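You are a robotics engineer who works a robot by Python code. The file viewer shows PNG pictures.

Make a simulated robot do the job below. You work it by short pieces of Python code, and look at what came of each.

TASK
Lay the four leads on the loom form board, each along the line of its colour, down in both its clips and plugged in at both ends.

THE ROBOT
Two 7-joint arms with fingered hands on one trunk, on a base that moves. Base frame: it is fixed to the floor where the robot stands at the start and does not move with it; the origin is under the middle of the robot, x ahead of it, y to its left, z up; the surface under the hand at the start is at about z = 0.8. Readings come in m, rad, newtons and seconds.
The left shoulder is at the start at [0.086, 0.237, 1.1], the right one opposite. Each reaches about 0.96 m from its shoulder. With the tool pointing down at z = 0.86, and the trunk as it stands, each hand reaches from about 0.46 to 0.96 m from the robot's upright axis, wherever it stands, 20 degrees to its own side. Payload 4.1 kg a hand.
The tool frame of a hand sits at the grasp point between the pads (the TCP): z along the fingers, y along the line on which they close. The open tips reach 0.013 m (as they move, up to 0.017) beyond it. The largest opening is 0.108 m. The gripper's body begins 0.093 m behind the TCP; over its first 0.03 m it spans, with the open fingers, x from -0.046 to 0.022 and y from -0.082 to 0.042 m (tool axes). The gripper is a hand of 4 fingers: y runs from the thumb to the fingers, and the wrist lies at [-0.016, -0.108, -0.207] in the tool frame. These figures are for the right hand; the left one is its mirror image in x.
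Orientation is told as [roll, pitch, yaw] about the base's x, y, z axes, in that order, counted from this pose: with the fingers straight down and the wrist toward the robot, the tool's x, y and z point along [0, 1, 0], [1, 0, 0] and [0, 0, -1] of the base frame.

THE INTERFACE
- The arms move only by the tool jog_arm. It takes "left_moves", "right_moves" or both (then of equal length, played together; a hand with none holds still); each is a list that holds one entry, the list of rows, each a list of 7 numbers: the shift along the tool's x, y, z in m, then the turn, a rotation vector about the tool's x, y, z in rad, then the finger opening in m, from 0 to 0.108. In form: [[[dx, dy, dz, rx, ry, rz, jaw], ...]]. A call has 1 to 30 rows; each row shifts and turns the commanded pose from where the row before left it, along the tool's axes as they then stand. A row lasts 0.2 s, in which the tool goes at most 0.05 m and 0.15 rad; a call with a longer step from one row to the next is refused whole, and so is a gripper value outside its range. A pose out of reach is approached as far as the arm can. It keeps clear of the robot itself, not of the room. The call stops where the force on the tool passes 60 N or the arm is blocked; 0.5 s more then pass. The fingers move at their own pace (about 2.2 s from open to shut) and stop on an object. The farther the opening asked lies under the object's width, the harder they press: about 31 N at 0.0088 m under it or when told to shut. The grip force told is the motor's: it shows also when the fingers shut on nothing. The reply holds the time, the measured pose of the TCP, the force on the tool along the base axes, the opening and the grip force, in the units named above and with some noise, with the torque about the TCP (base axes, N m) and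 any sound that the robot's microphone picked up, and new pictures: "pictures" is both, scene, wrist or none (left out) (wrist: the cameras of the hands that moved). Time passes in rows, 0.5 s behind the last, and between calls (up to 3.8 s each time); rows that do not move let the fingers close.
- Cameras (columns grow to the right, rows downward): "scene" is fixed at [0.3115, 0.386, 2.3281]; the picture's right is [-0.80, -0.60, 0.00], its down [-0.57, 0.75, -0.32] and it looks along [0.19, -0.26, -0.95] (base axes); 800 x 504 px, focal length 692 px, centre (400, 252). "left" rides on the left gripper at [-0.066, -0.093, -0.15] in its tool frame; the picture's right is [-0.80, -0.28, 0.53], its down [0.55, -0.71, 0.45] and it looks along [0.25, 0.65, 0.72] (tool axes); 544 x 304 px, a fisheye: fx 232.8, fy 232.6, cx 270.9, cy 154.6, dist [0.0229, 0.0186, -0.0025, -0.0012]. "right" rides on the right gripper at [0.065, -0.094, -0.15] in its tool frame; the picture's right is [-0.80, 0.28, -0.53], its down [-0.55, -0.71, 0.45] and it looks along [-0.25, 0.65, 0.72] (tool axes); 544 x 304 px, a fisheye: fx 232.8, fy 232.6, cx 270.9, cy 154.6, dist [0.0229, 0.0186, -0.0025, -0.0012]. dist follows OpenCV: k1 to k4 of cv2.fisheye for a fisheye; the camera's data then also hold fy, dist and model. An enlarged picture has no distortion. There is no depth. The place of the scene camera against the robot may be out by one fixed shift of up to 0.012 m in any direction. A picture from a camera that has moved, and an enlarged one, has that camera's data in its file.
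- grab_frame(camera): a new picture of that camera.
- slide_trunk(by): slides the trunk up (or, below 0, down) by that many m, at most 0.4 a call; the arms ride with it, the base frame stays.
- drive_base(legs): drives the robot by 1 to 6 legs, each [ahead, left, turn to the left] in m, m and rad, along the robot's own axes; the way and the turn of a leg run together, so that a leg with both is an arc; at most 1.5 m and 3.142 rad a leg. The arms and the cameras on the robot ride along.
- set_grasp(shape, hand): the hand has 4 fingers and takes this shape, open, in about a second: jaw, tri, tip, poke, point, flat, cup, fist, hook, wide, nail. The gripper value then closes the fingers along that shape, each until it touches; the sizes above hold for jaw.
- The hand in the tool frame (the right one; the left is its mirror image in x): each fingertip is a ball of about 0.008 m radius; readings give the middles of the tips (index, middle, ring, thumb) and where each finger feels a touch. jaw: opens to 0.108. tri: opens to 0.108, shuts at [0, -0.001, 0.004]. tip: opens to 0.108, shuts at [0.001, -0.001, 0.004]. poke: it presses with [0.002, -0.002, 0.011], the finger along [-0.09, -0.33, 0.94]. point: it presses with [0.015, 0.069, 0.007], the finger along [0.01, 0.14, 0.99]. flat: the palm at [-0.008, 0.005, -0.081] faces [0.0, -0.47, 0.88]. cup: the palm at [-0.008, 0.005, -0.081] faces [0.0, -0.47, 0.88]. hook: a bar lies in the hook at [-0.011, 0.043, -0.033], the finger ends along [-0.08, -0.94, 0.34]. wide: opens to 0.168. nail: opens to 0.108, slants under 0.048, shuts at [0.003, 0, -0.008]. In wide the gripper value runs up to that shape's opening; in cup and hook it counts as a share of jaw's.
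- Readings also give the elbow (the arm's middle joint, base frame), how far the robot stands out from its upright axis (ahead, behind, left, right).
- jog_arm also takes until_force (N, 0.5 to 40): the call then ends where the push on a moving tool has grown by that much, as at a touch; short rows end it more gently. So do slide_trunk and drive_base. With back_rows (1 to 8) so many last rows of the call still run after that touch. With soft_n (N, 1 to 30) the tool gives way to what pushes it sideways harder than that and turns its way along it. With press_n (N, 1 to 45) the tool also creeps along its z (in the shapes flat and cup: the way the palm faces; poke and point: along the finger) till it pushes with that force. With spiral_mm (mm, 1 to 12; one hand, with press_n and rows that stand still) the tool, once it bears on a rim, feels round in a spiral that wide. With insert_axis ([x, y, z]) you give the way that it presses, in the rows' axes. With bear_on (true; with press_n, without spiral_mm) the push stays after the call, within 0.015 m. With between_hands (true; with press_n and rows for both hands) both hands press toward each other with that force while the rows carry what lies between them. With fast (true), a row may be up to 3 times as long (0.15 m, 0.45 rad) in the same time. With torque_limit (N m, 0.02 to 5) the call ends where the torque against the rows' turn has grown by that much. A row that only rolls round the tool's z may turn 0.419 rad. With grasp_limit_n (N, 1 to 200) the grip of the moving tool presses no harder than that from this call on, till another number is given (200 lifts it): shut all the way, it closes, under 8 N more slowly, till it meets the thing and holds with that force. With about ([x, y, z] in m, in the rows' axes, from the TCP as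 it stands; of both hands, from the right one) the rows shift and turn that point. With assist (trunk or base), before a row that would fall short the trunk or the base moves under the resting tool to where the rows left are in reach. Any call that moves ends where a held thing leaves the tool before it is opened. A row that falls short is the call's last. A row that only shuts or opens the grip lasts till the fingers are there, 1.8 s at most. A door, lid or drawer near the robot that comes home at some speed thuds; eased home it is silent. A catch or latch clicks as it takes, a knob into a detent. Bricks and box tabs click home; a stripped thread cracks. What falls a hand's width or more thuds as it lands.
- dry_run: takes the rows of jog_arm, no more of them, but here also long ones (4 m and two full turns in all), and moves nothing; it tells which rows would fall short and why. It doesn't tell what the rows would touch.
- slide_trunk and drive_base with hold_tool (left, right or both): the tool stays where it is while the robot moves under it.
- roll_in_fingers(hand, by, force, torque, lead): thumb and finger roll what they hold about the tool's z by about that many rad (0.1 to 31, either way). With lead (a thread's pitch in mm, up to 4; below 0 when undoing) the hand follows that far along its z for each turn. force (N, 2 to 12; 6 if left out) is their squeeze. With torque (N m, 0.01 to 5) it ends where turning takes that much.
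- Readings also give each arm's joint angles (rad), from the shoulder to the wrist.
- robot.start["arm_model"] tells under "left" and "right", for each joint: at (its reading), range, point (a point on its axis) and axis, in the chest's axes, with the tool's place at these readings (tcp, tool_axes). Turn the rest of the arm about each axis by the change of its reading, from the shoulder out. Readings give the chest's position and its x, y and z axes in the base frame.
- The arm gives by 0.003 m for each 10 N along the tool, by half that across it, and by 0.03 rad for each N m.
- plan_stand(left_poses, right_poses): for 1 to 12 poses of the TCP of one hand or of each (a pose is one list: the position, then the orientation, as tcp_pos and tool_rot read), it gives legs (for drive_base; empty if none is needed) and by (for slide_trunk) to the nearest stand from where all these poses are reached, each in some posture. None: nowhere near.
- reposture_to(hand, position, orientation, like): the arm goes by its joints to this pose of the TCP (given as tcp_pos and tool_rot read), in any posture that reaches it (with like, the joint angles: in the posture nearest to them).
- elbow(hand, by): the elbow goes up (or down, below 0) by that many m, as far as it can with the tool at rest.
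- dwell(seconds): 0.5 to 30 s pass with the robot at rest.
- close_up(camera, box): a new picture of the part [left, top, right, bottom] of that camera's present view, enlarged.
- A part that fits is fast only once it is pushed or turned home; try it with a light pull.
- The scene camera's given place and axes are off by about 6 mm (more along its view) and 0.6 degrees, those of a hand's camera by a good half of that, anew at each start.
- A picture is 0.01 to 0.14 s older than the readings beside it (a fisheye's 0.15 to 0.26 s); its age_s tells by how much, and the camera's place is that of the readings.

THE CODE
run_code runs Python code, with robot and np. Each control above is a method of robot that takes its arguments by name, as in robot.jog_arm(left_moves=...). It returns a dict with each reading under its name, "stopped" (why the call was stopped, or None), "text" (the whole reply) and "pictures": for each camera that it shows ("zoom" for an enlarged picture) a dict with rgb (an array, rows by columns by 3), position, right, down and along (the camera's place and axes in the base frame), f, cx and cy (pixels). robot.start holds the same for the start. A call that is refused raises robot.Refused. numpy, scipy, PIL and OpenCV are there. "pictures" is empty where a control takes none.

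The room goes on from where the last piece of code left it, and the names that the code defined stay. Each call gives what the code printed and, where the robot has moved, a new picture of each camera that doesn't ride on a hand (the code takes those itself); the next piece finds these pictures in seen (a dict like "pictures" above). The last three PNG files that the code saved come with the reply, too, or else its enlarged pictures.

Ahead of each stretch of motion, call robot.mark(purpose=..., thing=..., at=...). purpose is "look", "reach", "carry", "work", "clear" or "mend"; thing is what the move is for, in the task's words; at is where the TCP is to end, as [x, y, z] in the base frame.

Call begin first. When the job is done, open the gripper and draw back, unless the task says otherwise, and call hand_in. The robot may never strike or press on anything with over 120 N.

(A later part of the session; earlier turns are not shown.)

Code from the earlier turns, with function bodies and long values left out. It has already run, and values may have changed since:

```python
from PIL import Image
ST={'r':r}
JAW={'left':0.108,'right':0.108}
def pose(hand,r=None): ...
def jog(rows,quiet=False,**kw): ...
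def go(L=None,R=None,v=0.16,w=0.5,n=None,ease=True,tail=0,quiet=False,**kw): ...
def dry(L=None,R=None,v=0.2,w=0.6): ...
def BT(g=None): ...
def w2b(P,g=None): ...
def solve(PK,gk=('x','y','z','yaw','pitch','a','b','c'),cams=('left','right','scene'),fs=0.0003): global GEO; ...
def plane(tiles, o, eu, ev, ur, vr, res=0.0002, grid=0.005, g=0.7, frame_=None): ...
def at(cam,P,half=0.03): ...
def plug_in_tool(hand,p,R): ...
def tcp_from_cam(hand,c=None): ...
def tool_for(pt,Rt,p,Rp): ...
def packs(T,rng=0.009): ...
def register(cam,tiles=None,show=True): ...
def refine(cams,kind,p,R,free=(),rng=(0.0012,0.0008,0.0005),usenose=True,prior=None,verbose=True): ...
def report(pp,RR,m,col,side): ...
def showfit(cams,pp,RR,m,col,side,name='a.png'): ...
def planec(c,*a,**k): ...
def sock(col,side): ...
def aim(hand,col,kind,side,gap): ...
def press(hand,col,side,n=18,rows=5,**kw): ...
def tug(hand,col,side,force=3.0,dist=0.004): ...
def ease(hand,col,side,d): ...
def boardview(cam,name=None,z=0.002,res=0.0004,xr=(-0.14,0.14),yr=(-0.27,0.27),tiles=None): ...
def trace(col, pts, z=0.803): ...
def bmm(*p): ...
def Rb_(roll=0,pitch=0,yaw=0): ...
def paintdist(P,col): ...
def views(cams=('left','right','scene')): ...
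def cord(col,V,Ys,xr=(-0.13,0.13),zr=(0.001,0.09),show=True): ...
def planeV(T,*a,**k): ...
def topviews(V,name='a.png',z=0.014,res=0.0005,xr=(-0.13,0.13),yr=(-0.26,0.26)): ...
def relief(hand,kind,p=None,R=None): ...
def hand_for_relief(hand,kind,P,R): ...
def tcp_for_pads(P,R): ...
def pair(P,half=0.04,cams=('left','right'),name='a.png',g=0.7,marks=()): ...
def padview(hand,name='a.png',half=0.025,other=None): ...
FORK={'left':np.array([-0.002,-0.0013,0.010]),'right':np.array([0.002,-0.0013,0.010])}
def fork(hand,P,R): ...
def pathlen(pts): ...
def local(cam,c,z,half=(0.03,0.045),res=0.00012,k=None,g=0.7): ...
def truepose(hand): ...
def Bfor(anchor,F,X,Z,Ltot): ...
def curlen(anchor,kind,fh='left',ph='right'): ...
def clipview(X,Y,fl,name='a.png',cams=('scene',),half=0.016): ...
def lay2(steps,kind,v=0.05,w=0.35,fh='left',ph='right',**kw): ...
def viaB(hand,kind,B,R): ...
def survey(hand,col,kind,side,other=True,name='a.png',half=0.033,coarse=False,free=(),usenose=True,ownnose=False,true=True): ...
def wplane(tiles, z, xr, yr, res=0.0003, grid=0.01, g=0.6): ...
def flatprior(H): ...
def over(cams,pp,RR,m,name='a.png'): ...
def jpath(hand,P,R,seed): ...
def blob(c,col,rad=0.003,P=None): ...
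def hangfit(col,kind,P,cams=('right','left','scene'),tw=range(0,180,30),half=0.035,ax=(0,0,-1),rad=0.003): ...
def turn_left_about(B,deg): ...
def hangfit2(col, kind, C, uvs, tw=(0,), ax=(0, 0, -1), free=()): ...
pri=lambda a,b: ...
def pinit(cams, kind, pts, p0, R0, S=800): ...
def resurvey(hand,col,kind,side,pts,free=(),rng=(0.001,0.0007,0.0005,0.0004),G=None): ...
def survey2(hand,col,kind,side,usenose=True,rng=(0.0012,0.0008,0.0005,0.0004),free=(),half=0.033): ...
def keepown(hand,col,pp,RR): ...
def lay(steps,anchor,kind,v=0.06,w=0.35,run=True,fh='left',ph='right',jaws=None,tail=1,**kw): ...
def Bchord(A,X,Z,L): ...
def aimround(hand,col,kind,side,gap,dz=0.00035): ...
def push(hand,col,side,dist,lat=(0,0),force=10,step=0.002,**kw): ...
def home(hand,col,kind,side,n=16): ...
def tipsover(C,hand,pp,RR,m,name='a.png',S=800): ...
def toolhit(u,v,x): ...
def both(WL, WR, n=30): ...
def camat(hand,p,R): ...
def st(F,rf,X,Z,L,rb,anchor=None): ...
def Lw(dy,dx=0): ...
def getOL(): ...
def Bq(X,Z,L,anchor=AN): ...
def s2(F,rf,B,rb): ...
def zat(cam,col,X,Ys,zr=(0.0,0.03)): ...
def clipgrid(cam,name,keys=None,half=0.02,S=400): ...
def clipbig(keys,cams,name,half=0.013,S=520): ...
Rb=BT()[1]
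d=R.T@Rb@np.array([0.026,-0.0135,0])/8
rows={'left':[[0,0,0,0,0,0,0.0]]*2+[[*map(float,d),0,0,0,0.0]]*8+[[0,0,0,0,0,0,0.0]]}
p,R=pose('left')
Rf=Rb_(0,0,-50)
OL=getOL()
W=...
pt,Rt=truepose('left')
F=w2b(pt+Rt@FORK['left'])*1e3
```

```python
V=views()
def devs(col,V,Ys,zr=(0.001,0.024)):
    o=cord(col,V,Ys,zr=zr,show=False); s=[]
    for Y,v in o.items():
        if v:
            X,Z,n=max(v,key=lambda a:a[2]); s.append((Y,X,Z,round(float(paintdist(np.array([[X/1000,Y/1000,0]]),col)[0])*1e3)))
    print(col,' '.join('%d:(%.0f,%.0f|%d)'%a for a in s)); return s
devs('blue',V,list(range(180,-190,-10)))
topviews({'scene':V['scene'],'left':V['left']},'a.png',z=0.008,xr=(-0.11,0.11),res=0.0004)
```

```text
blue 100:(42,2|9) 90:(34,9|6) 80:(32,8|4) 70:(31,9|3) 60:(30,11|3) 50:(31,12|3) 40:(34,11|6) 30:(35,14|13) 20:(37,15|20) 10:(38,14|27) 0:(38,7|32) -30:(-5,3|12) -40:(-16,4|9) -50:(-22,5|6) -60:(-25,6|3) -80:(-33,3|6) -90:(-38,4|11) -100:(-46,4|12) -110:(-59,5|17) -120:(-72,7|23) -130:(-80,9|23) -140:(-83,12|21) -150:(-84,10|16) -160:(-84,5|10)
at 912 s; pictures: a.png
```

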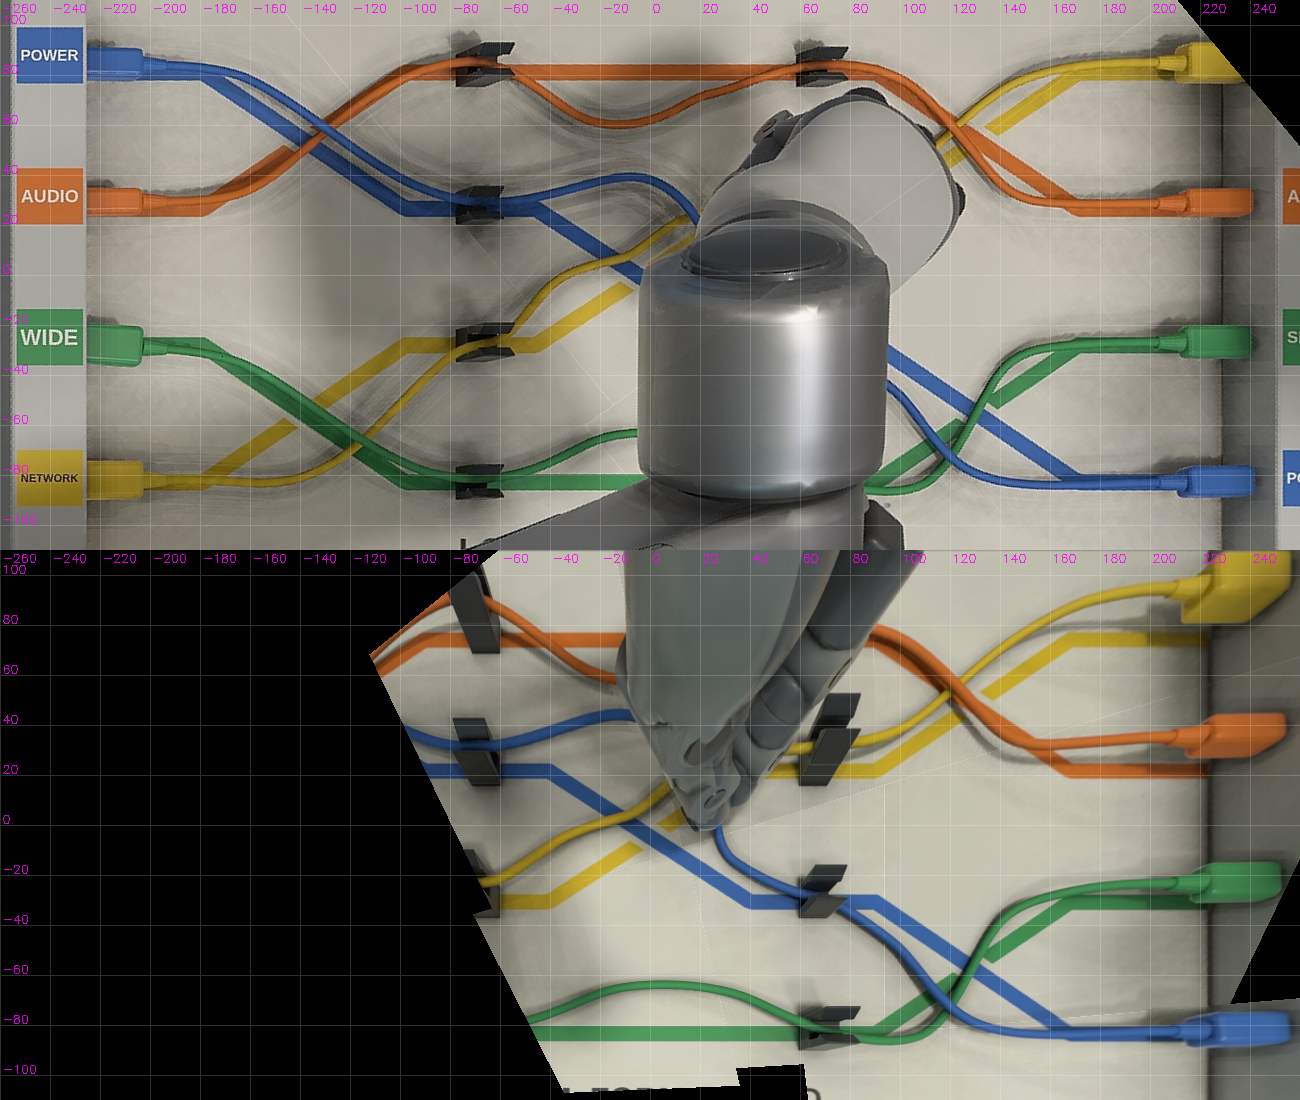

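```python
import inspect
V=views()
print(V.keys())
Ys=list(range(-220,221,10))
for col in ['blue','green','orange','yellow']:
    try:
        devs(col,V,Ys)
    except Exception as e:
        print(col,e)
topviews(V,'a.png')
for h in ['left','right']:
    p,R=pose(h); print(h,p,w2b(p)*1e3)
```

```text
dict_keys(['left', 'right', 'scene'])
blue -220:(-78,14|4) -210:(-79,19|4) -200:(-81,18|1) -160:(-84,5|10) -150:(-84,10|16) -140:(-83,12|21) -130:(-80,9|23) -120:(-72,7|23) -110:(-59,5|17) -100:(-46,4|12) -90:(-39,4|11) -80:(-33,3|6) -60:(-25,6|3) -50:(-22,5|6) -40:(-16,4|9) -30:(-5,3|12) 0:(38,7|32) 10:(38,14|27) 20:(37,15|20) 30:(35,14|13) 40:(34,11|6) 50:(31,12|3) 60:(30,11|3) 70:(31,9|3) 80:(32,8|4) 90:(34,9|6) 100:(42,2|9)
green -220:(-23,12|5) -210:(-24,17|4) -190:(-28,16|0) -180:(-28,16|0) -170:(-29,16|2) -160:(-28,8|8) -150:(-32,6|11) -140:(-43,3|7) -120:(-76,4|9) -110:(-83,7|9) -100:(-86,5|6) -90:(-88,11|6) -80:(-88,22|6) -60:(-79,12|3) -50:(-75,10|7) -40:(-69,8|13) -30:(-66,8|16) -20:(-65,9|18) -10:(-65,12|18) 0:(-64,9|18) 10:(-64,6|18) 20:(-66,4|16) 30:(-71,5|12) 40:(-75,7|7) 50:(-78,3|5) 60:(-80,10|3) 70:(-81,18|2) 80:(-80,12|3) 90:(-78,4|4) 100:(-75,9|3) 110:(-70,14|1) 120:(-64,14|1) 130:(-57,14|1) 140:(-50,14|1) 150:(-44,15|1) 160:(-38,17|0) 170:(-36,8|4) 180:(-32,4|5) 190:(-30,22|3) 200:(-28,19|1) 210:(-24,18|4) 220:(-23,13|5)
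orange -220:(32,13|5) -210:(31,16|4) -200:(30,15|3) -190:(30,15|2) -170:(29,16|2) -160:(27,13|9) -150:(28,16|14) -140:(37,7|12) -130:(48,7|8) -110:(76,3|3) -90:(77,10|5) -80:(86,2|4) -60:(82,7|1) -40:(76,2|6) -30:(74,3|9) 10:(59,22|23) 20:(61,8|22) 30:(65,7|18) 40:(74,4|9) 50:(74,15|9) 60:(83,11|0) 80:(85,12|3) 90:(81,11|1) 100:(79,7|0) 110:(73,5|0) 160:(33,4|4) 190:(24,22|3) 200:(30,17|2) 210:(32,13|4) 220:(32,10|5)
yellow -220:(88,12|6) -210:(87,17|5) -200:(85,16|3) -190:(85,16|2) -180:(85,14|2) -170:(84,14|5) -160:(82,10|8) -150:(78,5|11) -140:(72,3|12) -130:(64,3|10) -120:(55,3|8) -110:(45,7|6) -100:(37,10|5) -90:(32,12|4) -80:(26,17|1) -60:(23,19|4) -50:(17,23|10) -10:(19,6|11) 0:(12,4|10) 10:(7,3|11) 30:(1,3|17) 40:(-6,4|17) 50:(-16,8|12) 60:(-24,13|3) 70:(-20,2|8) 80:(-32,18|5) 90:(-37,21|10) 110:(-61,10|19) 120:(-71,5|22) 130:(-78,3|22) 140:(-82,6|20) 150:(-83,8|15) 160:(-83,4|9) 170:(-83,14|4) 180:(-82,23|1) 190:(-81,21|1) 200:(-81,19|2) 210:(-77,17|5) 220:(-77,13|5)
left [ 0.4483 -0.3391  0.841 ] [  2.78485164 -24.24154357  29.08794133]
right [ 0.4168 -0.5297  0.9518] [ -21.12462685 -215.94169182  139.88794133]
at 912 s; pictures: a.png
```

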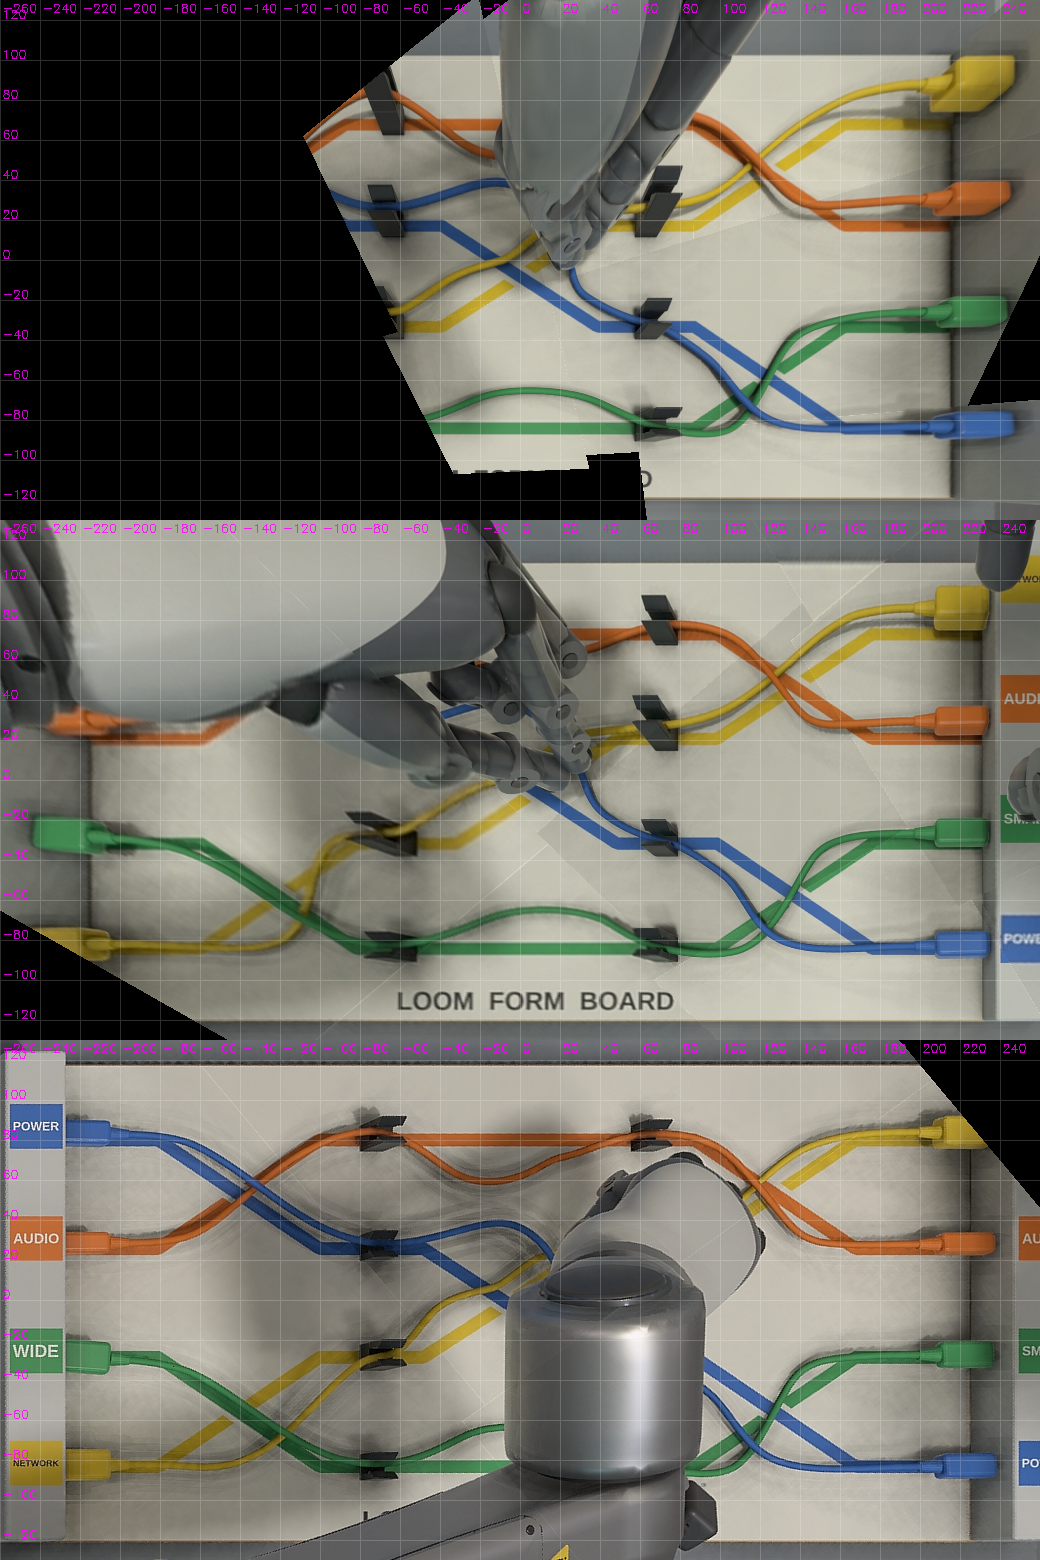

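```python
print(ST['r']['text'][:1800])
print(FORK, JAW)
z=local('scene',bmm(45,110,0) if False else (0.045,0.110),0.006,half=(0.05,0.07),res=0.00015) if False else None
```

```text
clock: 901.1
left_tcp_pos: [0.4483, -0.3391, 0.841]
left_tool_rot: [-0.001, -0.003, -0.91]
left_wrist_force: [-0.3, -0.6, 0.3]
left_mean force: [0.02, 0.14, 0.03]
left_torque: [0.02, -0.06, 0.01]
left_gripper_width: 0.0001
left_grasp_force: 2.8
left_shape: tip
left_fingertips: [[-0.0013, 0.0042, 0.0048], [0.0104, -0.0033, -0.0538], [0.0267, -0.0069, -0.0635], [-0.0009, -0.0086, 0.0035]]
left_joint angles: [1.082, 0.606, -1.491, 1.627, 0.787, -0.661, 0.635]
left_elbow: [0.2219, 0.0366, 1.1452]
right_tcp_pos: [0.4168, -0.5297, 0.9518]
right_tool_rot: [0.136, 0.001, 0.062]
right_wrist_force: [0.6, 0.5, 0.3]
right_mean force: [-0.06, 0.61, 0.08]
right_torque: [-0.02, -0.01, -0.01]
right_gripper_width: 0.0492
right_grasp_force: 0.1
right_shape: tip
right_fingertips: [[0.0, 0.033, 0.0041], [-0.0094, -0.004, -0.0502], [-0.0268, -0.0068, -0.06], [-0.0033, -0.0331, 0.0028]]
right_joint angles: [1.152, 1.138, -1.306, 1.847, -2.215, 0.89, -1.97]
right_elbow: [0.1412, -0.851, 1.2697]
left joints allow a turn about the tool's z of: [0.349, -2.618]
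trunk travel left (down, up): [-0.784, 0.156]
robot x, y, heading: [-0.2044, -0.3236, -0.012]
stands out: [0.712, 0.289, 0.441, 0.596]
chest position: [-0.1964, -0.328, 1.2763]
chest axes: [[1.0, -0.0063, -0.0045], [0.0063, 1.0, 0.0009], [0.0045, -0.0009, 1.0]]
stops so far: 1
{'left': array([-0.0015, -0.001 ,  0.0115]), 'right': array([ 0.002 , -0.0013,  0.01  ])} {'left': 0.0, 'right': 0.05}
at 912 s; pictures: none, as the robot has not moved
```

```python
im=local('scene',(45,110),5,half=(0.05,0.07),res=0.00012)
Image.fromarray(im).save('a.png')
print(zat('scene','blue',40,[90,100,110]) if False else '')
o=cord('blue',V,list(range(74,125,4)),zr=(0.001,0.024))
```

```text
Y 74 score 2.0 [(31.3, 8.3, 19.0)]
Y 78 score 2.0 [(31.3, 8.6, 25.0)]
Y 82 score 2.0 [(32.0, 8.3, 47.0)]
Y 86 score 2.0 [(32.7, 8.9, 75.0)]
Y 90 score 2.0 [(33.9, 9.3, 93.0)]
Y 94 score 2.0 [(36.0, 8.2, 93.0)]
Y 98 score 2.0 [(39.8, 4.4, 47.0)]
Y 102 score 1.0 []
Y 106 score 1.0 []
Y 110 score 1.0 []
Y 114 score 1.0 []
Y 118 score 1.0 []
Y 122 score 1.0 []
at 912 s; pictures: a.png
```

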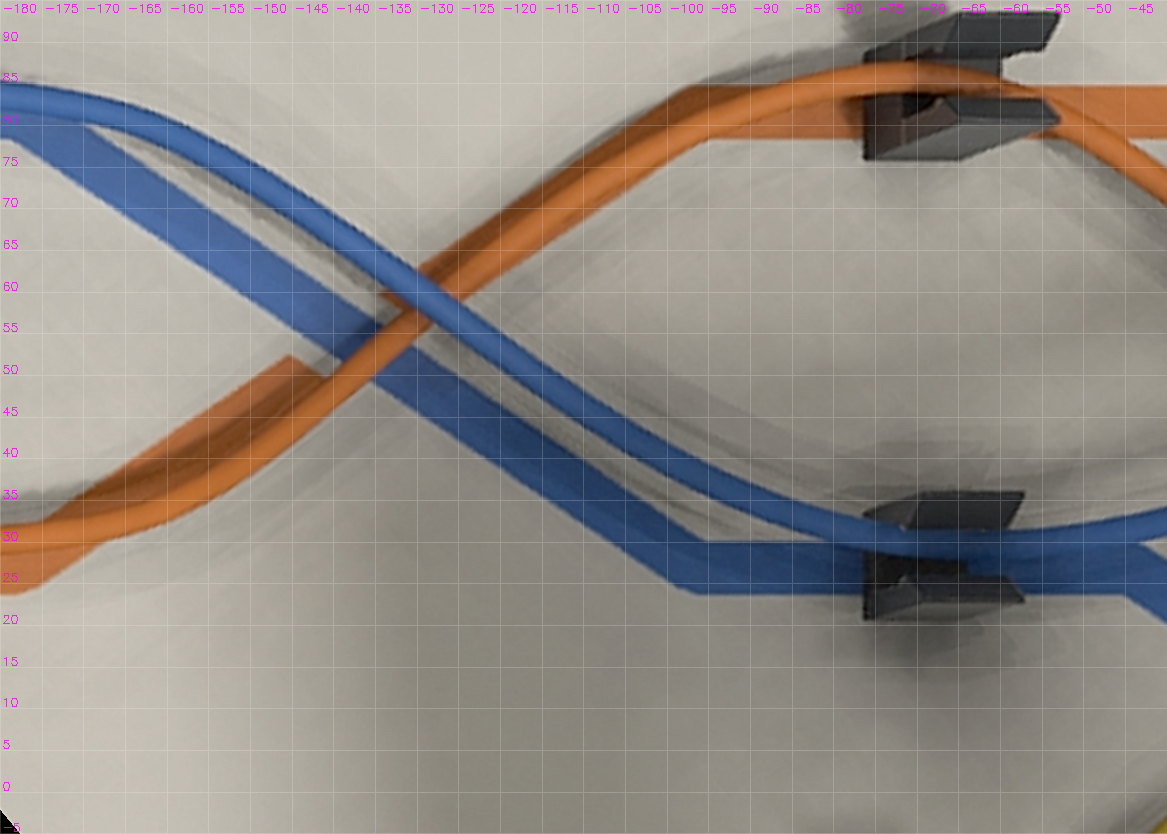

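```python
OL=getOL(); print(OL)
Rf=Rb_(0,0,-27)
F=np.array([38,98,21.])
W=[(fork('left',bmm(*(np.array([8,-15,36.])+OL)),Rb_(0,0,-50)),Rb_(0,0,-50),0.0),
   (fork('left',bmm(*(np.array([34,82,38.])+OL)),Rb_(0,0,-29)),Rb_(0,0,-29),0.0),
   (fork('left',bmm(*(F+OL)),Rf),Rf,0.0)]
print(dry(L=W))
```

```text
[-3.12275032  0.57030573  1.26268278]
every row is in reach
left fingertips at the last pose, as now bent (base frame): [[0.492, -0.221, 0.84], [0.49, -0.206, 0.898], [0.495, -0.189, 0.907], [0.482, -0.214, 0.841]]
{'stopped': None, 'text': 'every row is in reach\nleft fingertips at the last pose, as now bent (base frame): [[0.492, -0.221, 0.84], [0.49, -0.206, 0.898], [0.495, -0.189, 0.907], [0.482, -0.214, 0.841]]', 'every row is in reach': '', 'left fingertips at the last pose, as now bent (base frame)': [[0.492, -0.221, 0.84], [0.49, -0.206, 0.898], [0.495, -0.189, 0.907], [0.482, -0.214, 0.841]], 'pictures': {}}
at 912 s; pictures: scene, 3705_zoom.png, 3706_zoom.png, 3707_zoom.png
```

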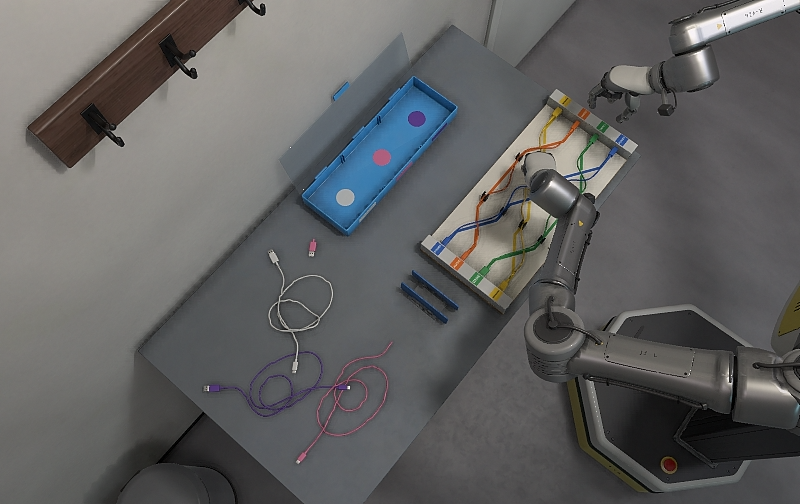

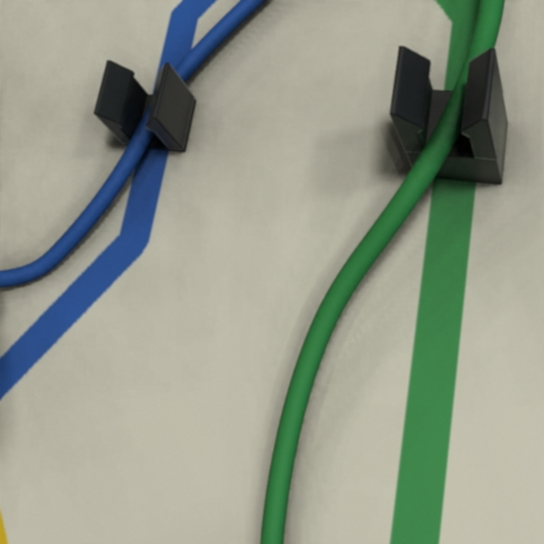

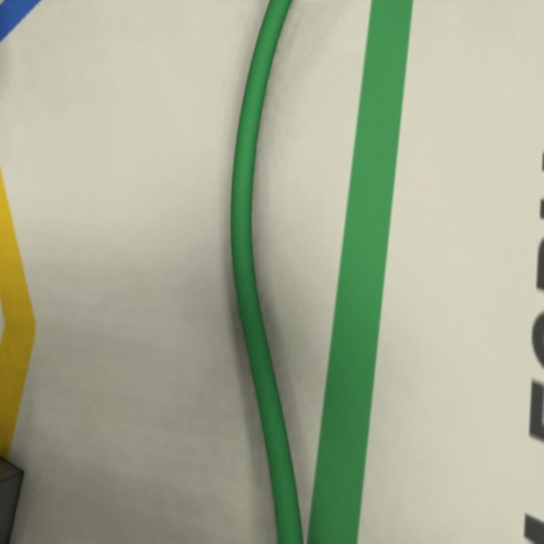

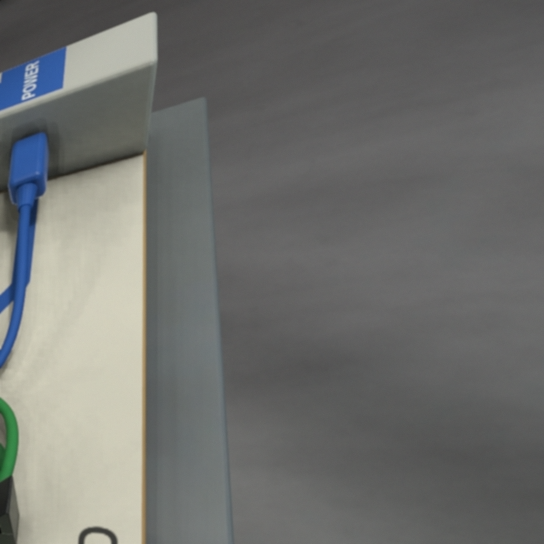

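```python
robot.mark(purpose='reach',thing='blue lead (slack, first span)',at=[float(x) for x in W[-1][0]])
r=go(L=W,v=0.12,tail=1)
OL=getOL(); print('OL',OL)
pt,Rt=truepose('left'); print('fork true',w2b(pt+Rt@FORK['left'])*1e3)
V=views()
o=cord('blue',V,list(range(78,125,4)),zr=(0.001,0.024))
pair(bmm(38,98,10),half=0.035,cams=('left','right'),name='a.png')
```

```text
t=914.7 stopped=None
 l p=[ 0.4886 -0.2172  0.8439] rpy=[ -0.1  -0.1 -29.4] F=[-0.2, 0.2, -0.3] w=0.0001 g=3.0 q=[ 0.96  0.76 -1.37  1.66  0.63 -0.77  0.91]
 r p=[ 0.417  -0.5288  0.9519] rpy=[7.8 0.1 3.6] F=[-0.3, 0.7, 0.7] w=0.0492 g=0.1 q=[ 1.15  1.14 -1.31  1.84 -2.22  0.89 -1.97]
  * left joints allow a turn about the tool's z of: [0.524, -2.618]
  * stops so far: 1
OL [-1.8161021  -0.58274468 -0.36632963]
fork true [38.18686097 98.69634866 20.6502462 ]
Y 78 score 2.0 [(33.2, 4.8, 69.0)]
Y 82 score 2.0 [(34.9, 2.7, 29.0)]
Y 86 score 2.0 [(31.2, 12.9, 18.0)]
Y 90 score 2.0 [(33.8, 9.9, 38.0)]
Y 94 score 2.0 [(36.2, 7.9, 57.0)]
Y 98 score 2.0 [(39.2, 2.6, 7.0)]
Y 102 score 1.0 []
Y 106 score 2.0 [(43.7, 2.7, 13.0)]
Y 110 score 2.0 [(45.4, 3.2, 13.0)]
Y 114 score 1.2 []
Y 118 score 1.0 []
Y 122 score 2.0 []
at 925 s; pictures: scene, a.png
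```

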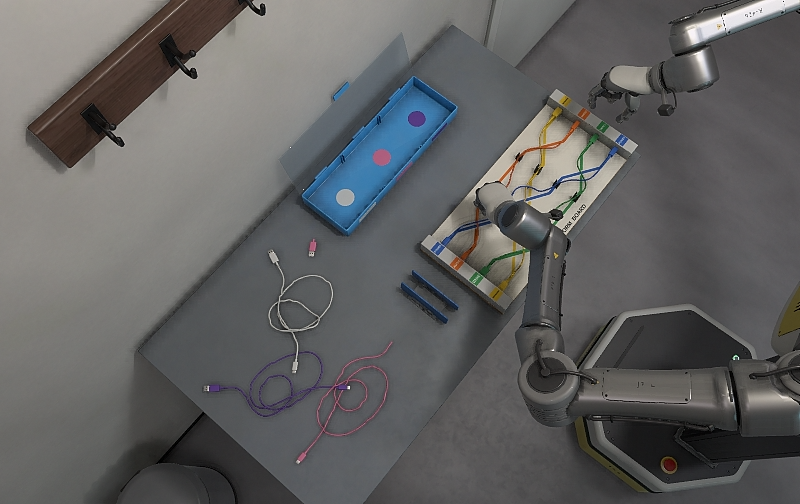

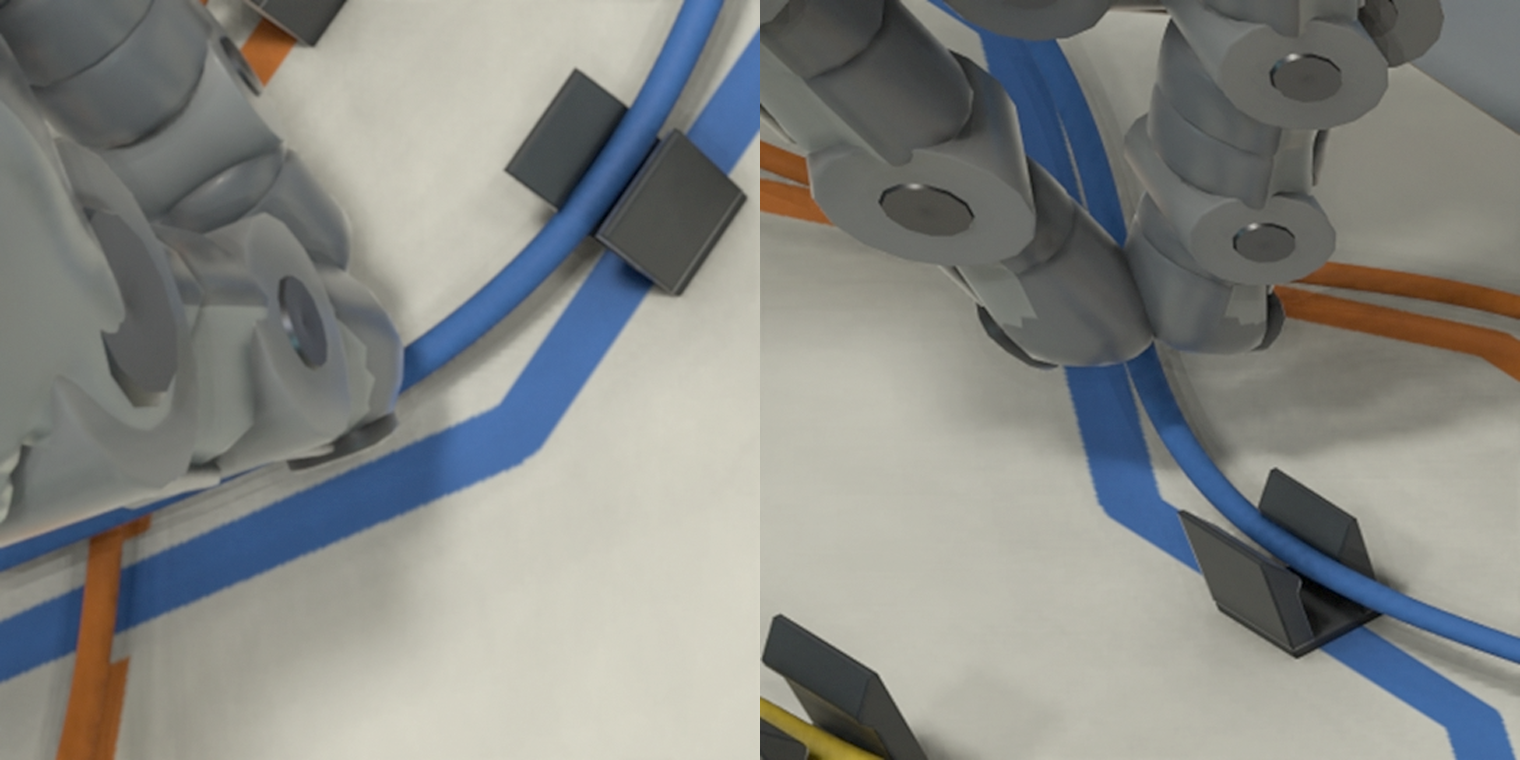

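```python
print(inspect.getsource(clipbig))
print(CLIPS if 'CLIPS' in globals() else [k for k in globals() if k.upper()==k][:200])
clipbig(['blue1'],('left','right'),'a.png')
```

```text
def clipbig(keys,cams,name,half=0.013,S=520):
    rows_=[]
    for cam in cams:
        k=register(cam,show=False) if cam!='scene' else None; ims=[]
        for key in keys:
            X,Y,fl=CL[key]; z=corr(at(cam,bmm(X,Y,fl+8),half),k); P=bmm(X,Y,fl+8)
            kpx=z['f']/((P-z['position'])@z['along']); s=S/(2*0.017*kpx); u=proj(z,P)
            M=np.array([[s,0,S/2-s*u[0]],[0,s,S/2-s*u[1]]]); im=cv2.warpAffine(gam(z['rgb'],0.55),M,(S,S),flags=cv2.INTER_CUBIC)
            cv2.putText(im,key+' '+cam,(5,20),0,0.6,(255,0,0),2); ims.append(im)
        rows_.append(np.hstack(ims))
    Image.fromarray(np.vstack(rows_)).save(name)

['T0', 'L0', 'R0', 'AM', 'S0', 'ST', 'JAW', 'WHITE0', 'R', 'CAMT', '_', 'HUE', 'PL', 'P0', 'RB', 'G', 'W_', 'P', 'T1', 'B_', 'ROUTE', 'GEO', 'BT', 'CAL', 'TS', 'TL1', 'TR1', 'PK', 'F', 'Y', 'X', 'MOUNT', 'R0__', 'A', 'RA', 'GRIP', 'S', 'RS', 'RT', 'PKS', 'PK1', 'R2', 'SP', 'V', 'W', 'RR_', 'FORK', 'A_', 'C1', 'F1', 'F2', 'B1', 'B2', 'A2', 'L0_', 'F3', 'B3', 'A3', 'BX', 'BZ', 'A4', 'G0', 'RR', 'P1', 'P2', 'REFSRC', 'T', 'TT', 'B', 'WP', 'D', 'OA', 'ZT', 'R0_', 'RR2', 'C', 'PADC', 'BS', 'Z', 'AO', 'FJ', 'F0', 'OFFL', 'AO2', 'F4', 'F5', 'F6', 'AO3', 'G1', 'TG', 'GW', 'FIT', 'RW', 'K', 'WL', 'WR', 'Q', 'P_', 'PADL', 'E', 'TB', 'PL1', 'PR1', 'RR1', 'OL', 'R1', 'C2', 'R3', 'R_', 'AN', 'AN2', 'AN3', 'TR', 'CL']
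at 931 s; pictures: a.png
```

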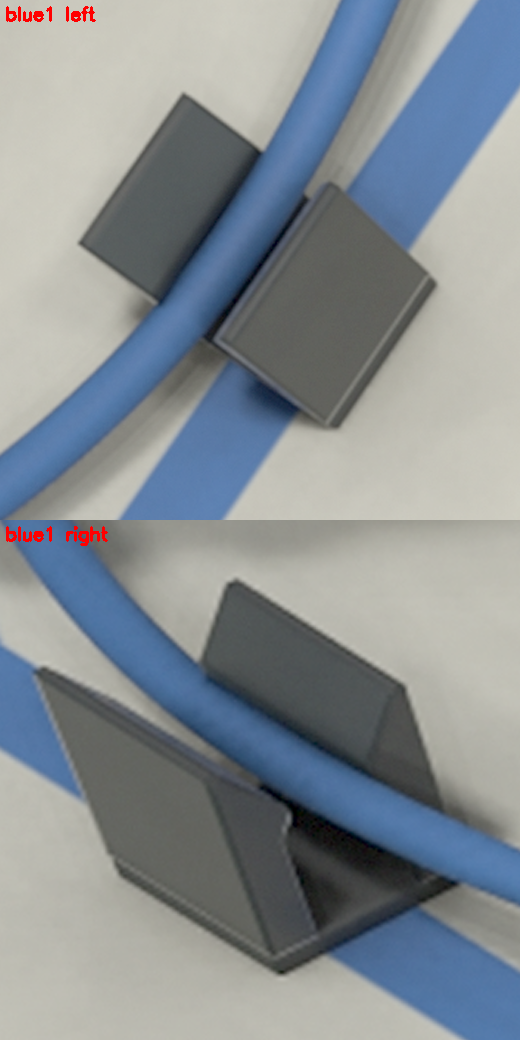

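```python
p,R=pose('left')
Bm=BT() if callable(BT) else BT
ex=bmm(1000,0,0)-bmm(0,0,0); ey=bmm(0,1000,0)-bmm(0,0,0); ez=bmm(0,0,1000)-bmm(0,0,0)
p1=p+ez*(-0.0155)+ex*0.0002
robot.mark(purpose='work',thing='blue lead (draw slack through its first clip)',at=[float(x) for x in p1+ey*0.012])
r=go(L=[(p1,R,0.0)],v=0.04,n=4,until_force=4)
p,R=pose('left')
d=R.T@(ey*0.012+ex*0.0005)/8
rows=[[0,0,0,0,0,0,0.0]]*2+[[*map(float,d),0,0,0,0.0]]*8
r=jog({'left':rows},press_n=2.8,insert_axis=[float(x) for x in R.T@np.array([0,0,-1.])])
pt,Rt=truepose('left'); print('fork true',w2b(pt+Rt@FORK['left'])*1e3)
pair(bmm(36,90,6),half=0.04,cams=('left','right'),name='a.png')
V=views(('right','scene'))
s=devs('blue',V,list(range(-70,190,10)))
topviews(V,'b.png')
```

```text
t=932.8 stopped=None
 l p=[ 0.4887 -0.2171  0.83  ] rpy=[ -0.1  -0.1 -29.4] F=[0.1, 0.5, 0.5] w=0.0001 g=2.4 q=[ 0.94  0.74 -1.37  1.62  0.61 -0.75  0.9 ]
 r p=[ 0.4169 -0.5288  0.9519] rpy=[7.8 0.1 3.6] F=[0.1, -0.6, -0.3] w=0.0492 g=0.0 q=[ 1.15  1.14 -1.31  1.84 -2.22  0.89 -1.97]
  * left joints allow a turn about the tool's z of: [0.524, -2.618]
  * stops so far: 1
t=935.2 stopped=None
 l p=[ 0.491  -0.2057  0.8259] rpy=[ -0.1  -0.1 -29.4] F=[-1.4, -2.9, 4.5] w=0.0001 g=2.3 q=[ 0.93  0.76 -1.37  1.61  0.62 -0.73  0.88]
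 r p=[ 0.4167 -0.529   0.952 ] rpy=[7.8 0.1 3.6] F=[0.0, 0.3, -0.1] w=0.0492 g=0.0 q=[ 1.15  1.14 -1.31  1.84 -2.22  0.89 -1.97]
  * left_touch: [-, -, -, [-0.003, -0.0063, 0.0095]]
  * left joints allow a turn about the tool's z of: [0.349, -2.618]
  * stops so far: 1
fork true [ 39.01065552 109.00416653   0.83540042]
blue -70:(-28,17|1) -60:(-23,3|4) -50:(-22,8|6) -40:(-16,6|9) -30:(-7,3|10) -20:(9,6|18) -10:(19,8|21) 0:(25,11|21) 10:(28,12|18) 20:(31,9|15) 30:(30,8|9) 40:(28,8|2) 50:(23,19|5) 130:(56,17|4)
at 935 s; pictures: scene, a.png, b.png
```

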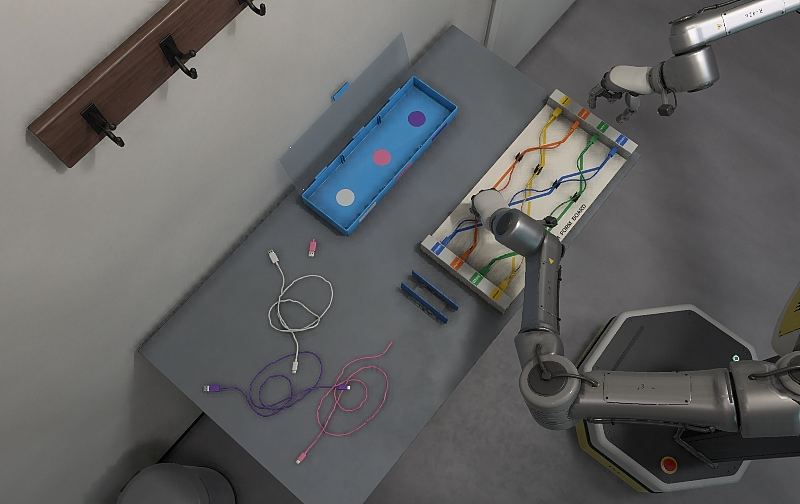

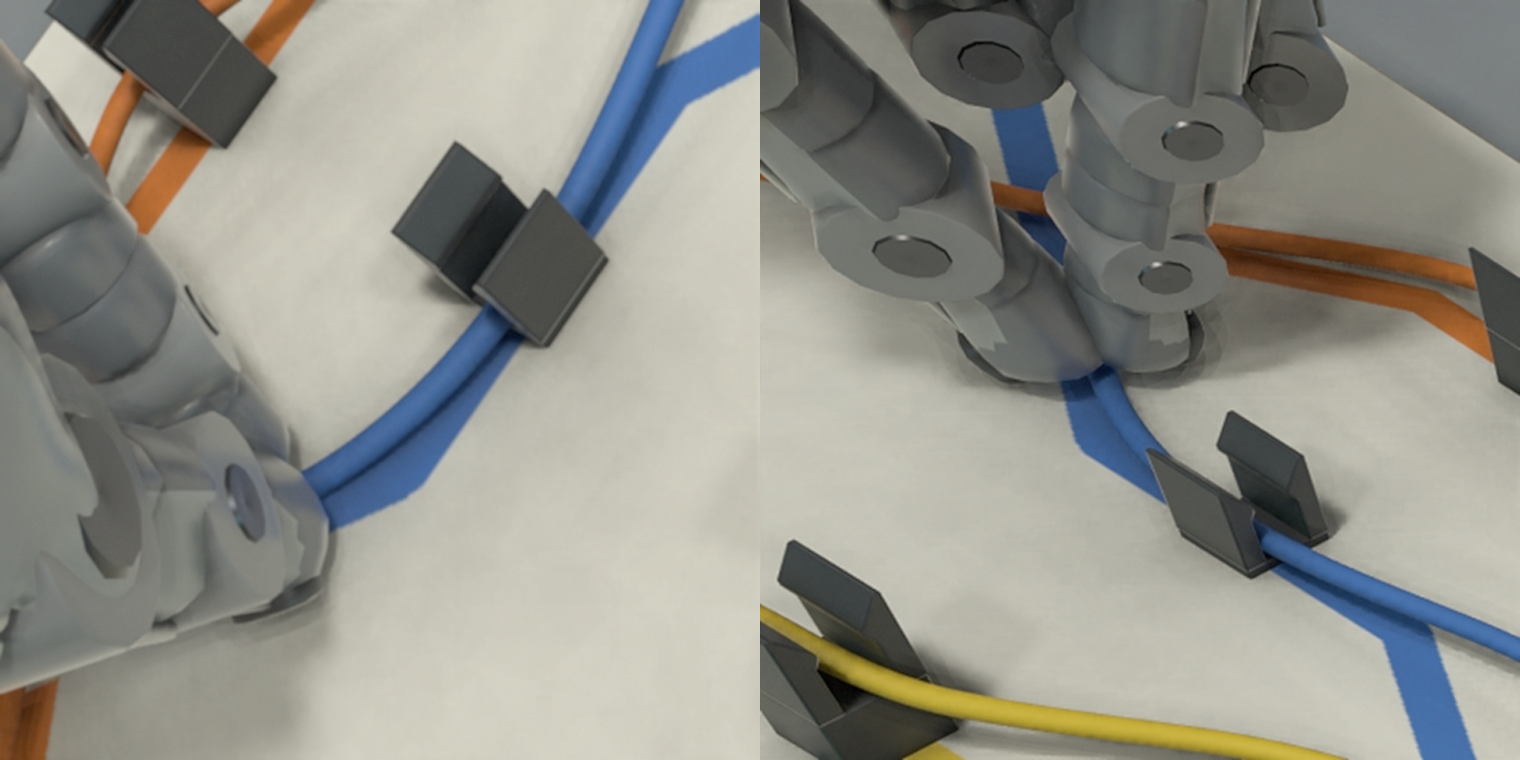

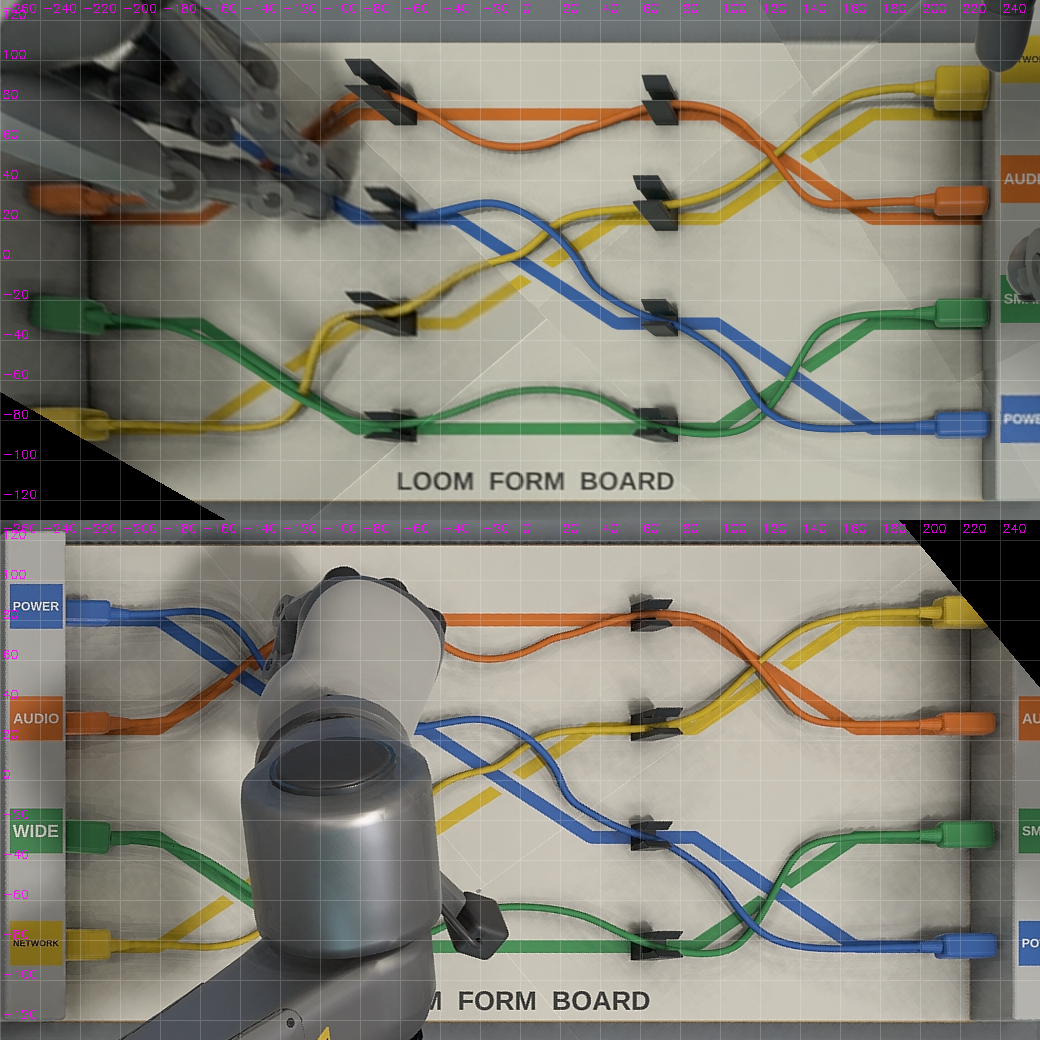

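```python
p,R=pose('left')
W=[(p+ez*0.012,R,0.0),(p+ez*0.04,R,0.012),(p+ez*0.085,R,0.035)]
robot.mark(purpose='clear',thing='blue lead',at=[float(x) for x in W[-1][0]])
r=go(L=W,v=0.07,tail=1)
V=views()
Ys=list(range(-220,221,10))
for col in ['blue','green','orange','yellow']:
    s=devs(col,V,Ys)
topviews(V,'b.png')
```

```text
t=937.5 stopped=None
 l p=[ 0.4897 -0.2041  0.9096] rpy=[ -0.1  -0.1 -29.4] F=[0.9, -0.2, 0.4] w=0.0332 g=0.0 q=[ 1.03  0.85 -1.32  1.77  0.74 -0.85  0.88]
 r p=[ 0.417  -0.5287  0.9519] rpy=[7.8 0.1 3.6] F=[-0.6, -0.1, 0.0] w=0.0492 g=0.0 q=[ 1.15  1.14 -1.31  1.84 -2.22  0.89 -1.97]
  * left joints allow a turn about the tool's z of: [0.524, -2.618]
  * stops so far: 1
blue -220:(-78,18|4) -210:(-79,22|4) -200:(-86,22|4) -160:(-84,7|10) -150:(-84,11|16) -140:(-83,12|20) -130:(-80,11|24) -120:(-72,6|23) -110:(-59,4|17) -100:(-46,3|12) -90:(-39,4|11) -80:(-34,6|6) -70:(-29,19|1) -60:(-23,3|4) -50:(-22,5|6) -40:(-16,4|9) -30:(-6,3|12) -20:(17,7|25) -10:(28,10|29) 0:(35,11|29) 10:(37,14|25) 20:(37,10|20) 30:(35,9|13) 40:(32,8|5) 50:(30,6|3) 60:(28,11|0) 70:(30,5|3) 80:(23,22|5) 90:(27,18|0) 100:(38,6|6) 110:(45,5|6) 120:(53,5|7) 130:(61,5|8) 140:(69,7|9) 150:(76,3|9) 160:(78,13|5) 170:(84,5|4) 190:(78,23|4) 200:(84,17|2) 210:(87,15|4) 220:(87,12|5)
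green -220:(-23,12|5) -210:(-24,17|4) -190:(-27,17|1) -170:(-29,16|2) -160:(-28,6|8) -150:(-32,5|11) -140:(-43,2|7) -130:(-63,2|4) -120:(-76,4|9) -110:(-83,7|9) -100:(-87,6|6) -90:(-87,5|5) -80:(-88,15|5) -70:(-86,23|3) -60:(-78,5|4) -50:(-76,16|6) -40:(-71,15|12) -10:(-63,2|19) 0:(-64,22|18) 10:(-65,7|18) 20:(-67,4|16) 30:(-71,4|12) 40:(-75,6|7) 50:(-78,5|5) 60:(-80,15|2) 70:(-81,19|1) 80:(-80,13|3) 90:(-78,3|4) 100:(-73,8|5) 110:(-70,14|1) 120:(-64,14|1) 130:(-57,14|1) 140:(-50,14|1) 150:(-44,15|1) 160:(-38,18|0) 170:(-36,10|4) 190:(-30,22|3) 210:(-24,19|4) 220:(-23,13|5)
orange -220:(32,12|5) -210:(31,14|4) -200:(30,15|2) -190:(30,15|2) -170:(27,19|4) -160:(30,6|7) -150:(32,6|11) -140:(37,8|12) -120:(62,7|2) -110:(76,3|3) -90:(83,6|0) -80:(80,12|3) -60:(82,7|0) -40:(76,2|6) -30:(74,3|8) -20:(71,3|11) -10:(66,3|16) 10:(58,12|24) 20:(61,9|21) 30:(65,8|17) 40:(71,9|11) 60:(82,12|1) 80:(79,17|3) 90:(82,8|0) 110:(72,5|0) 140:(45,2|6) 150:(38,10|6) 170:(28,21|3) 180:(31,11|4) 190:(30,15|3) 200:(30,15|3) 210:(32,14|5) 220:(32,12|5)
yellow -220:(88,11|6) -210:(87,14|5) -200:(85,15|3) -190:(85,15|3) -180:(85,14|3) -170:(84,14|5) -160:(82,9|8) -150:(78,5|11) -140:(72,3|12) -130:(64,3|10) -120:(55,3|8) -110:(46,5|7) -100:(39,7|6) -90:(33,9|6) -80:(30,13|3) -60:(24,18|3) -50:(27,12|1) -40:(27,11|1) -30:(27,6|6) -20:(24,8|9) -10:(20,4|11) 0:(12,4|10) 10:(6,4|11) 20:(4,4|14) 30:(-1,5|16) 40:(-6,4|17) 50:(-16,8|12) 60:(-24,14|3) 70:(-24,8|3) 80:(-32,22|4) 90:(-37,21|10) 100:(-48,18|14) 110:(-61,11|19) 120:(-71,6|22) 130:(-78,3|22) 140:(-82,5|19) 150:(-83,8|15) 160:(-83,4|9) 180:(-81,20|1) 190:(-81,19|2) 210:(-77,18|6) 220:(-76,12|6)
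at 937 s; pictures: scene, b.png
```

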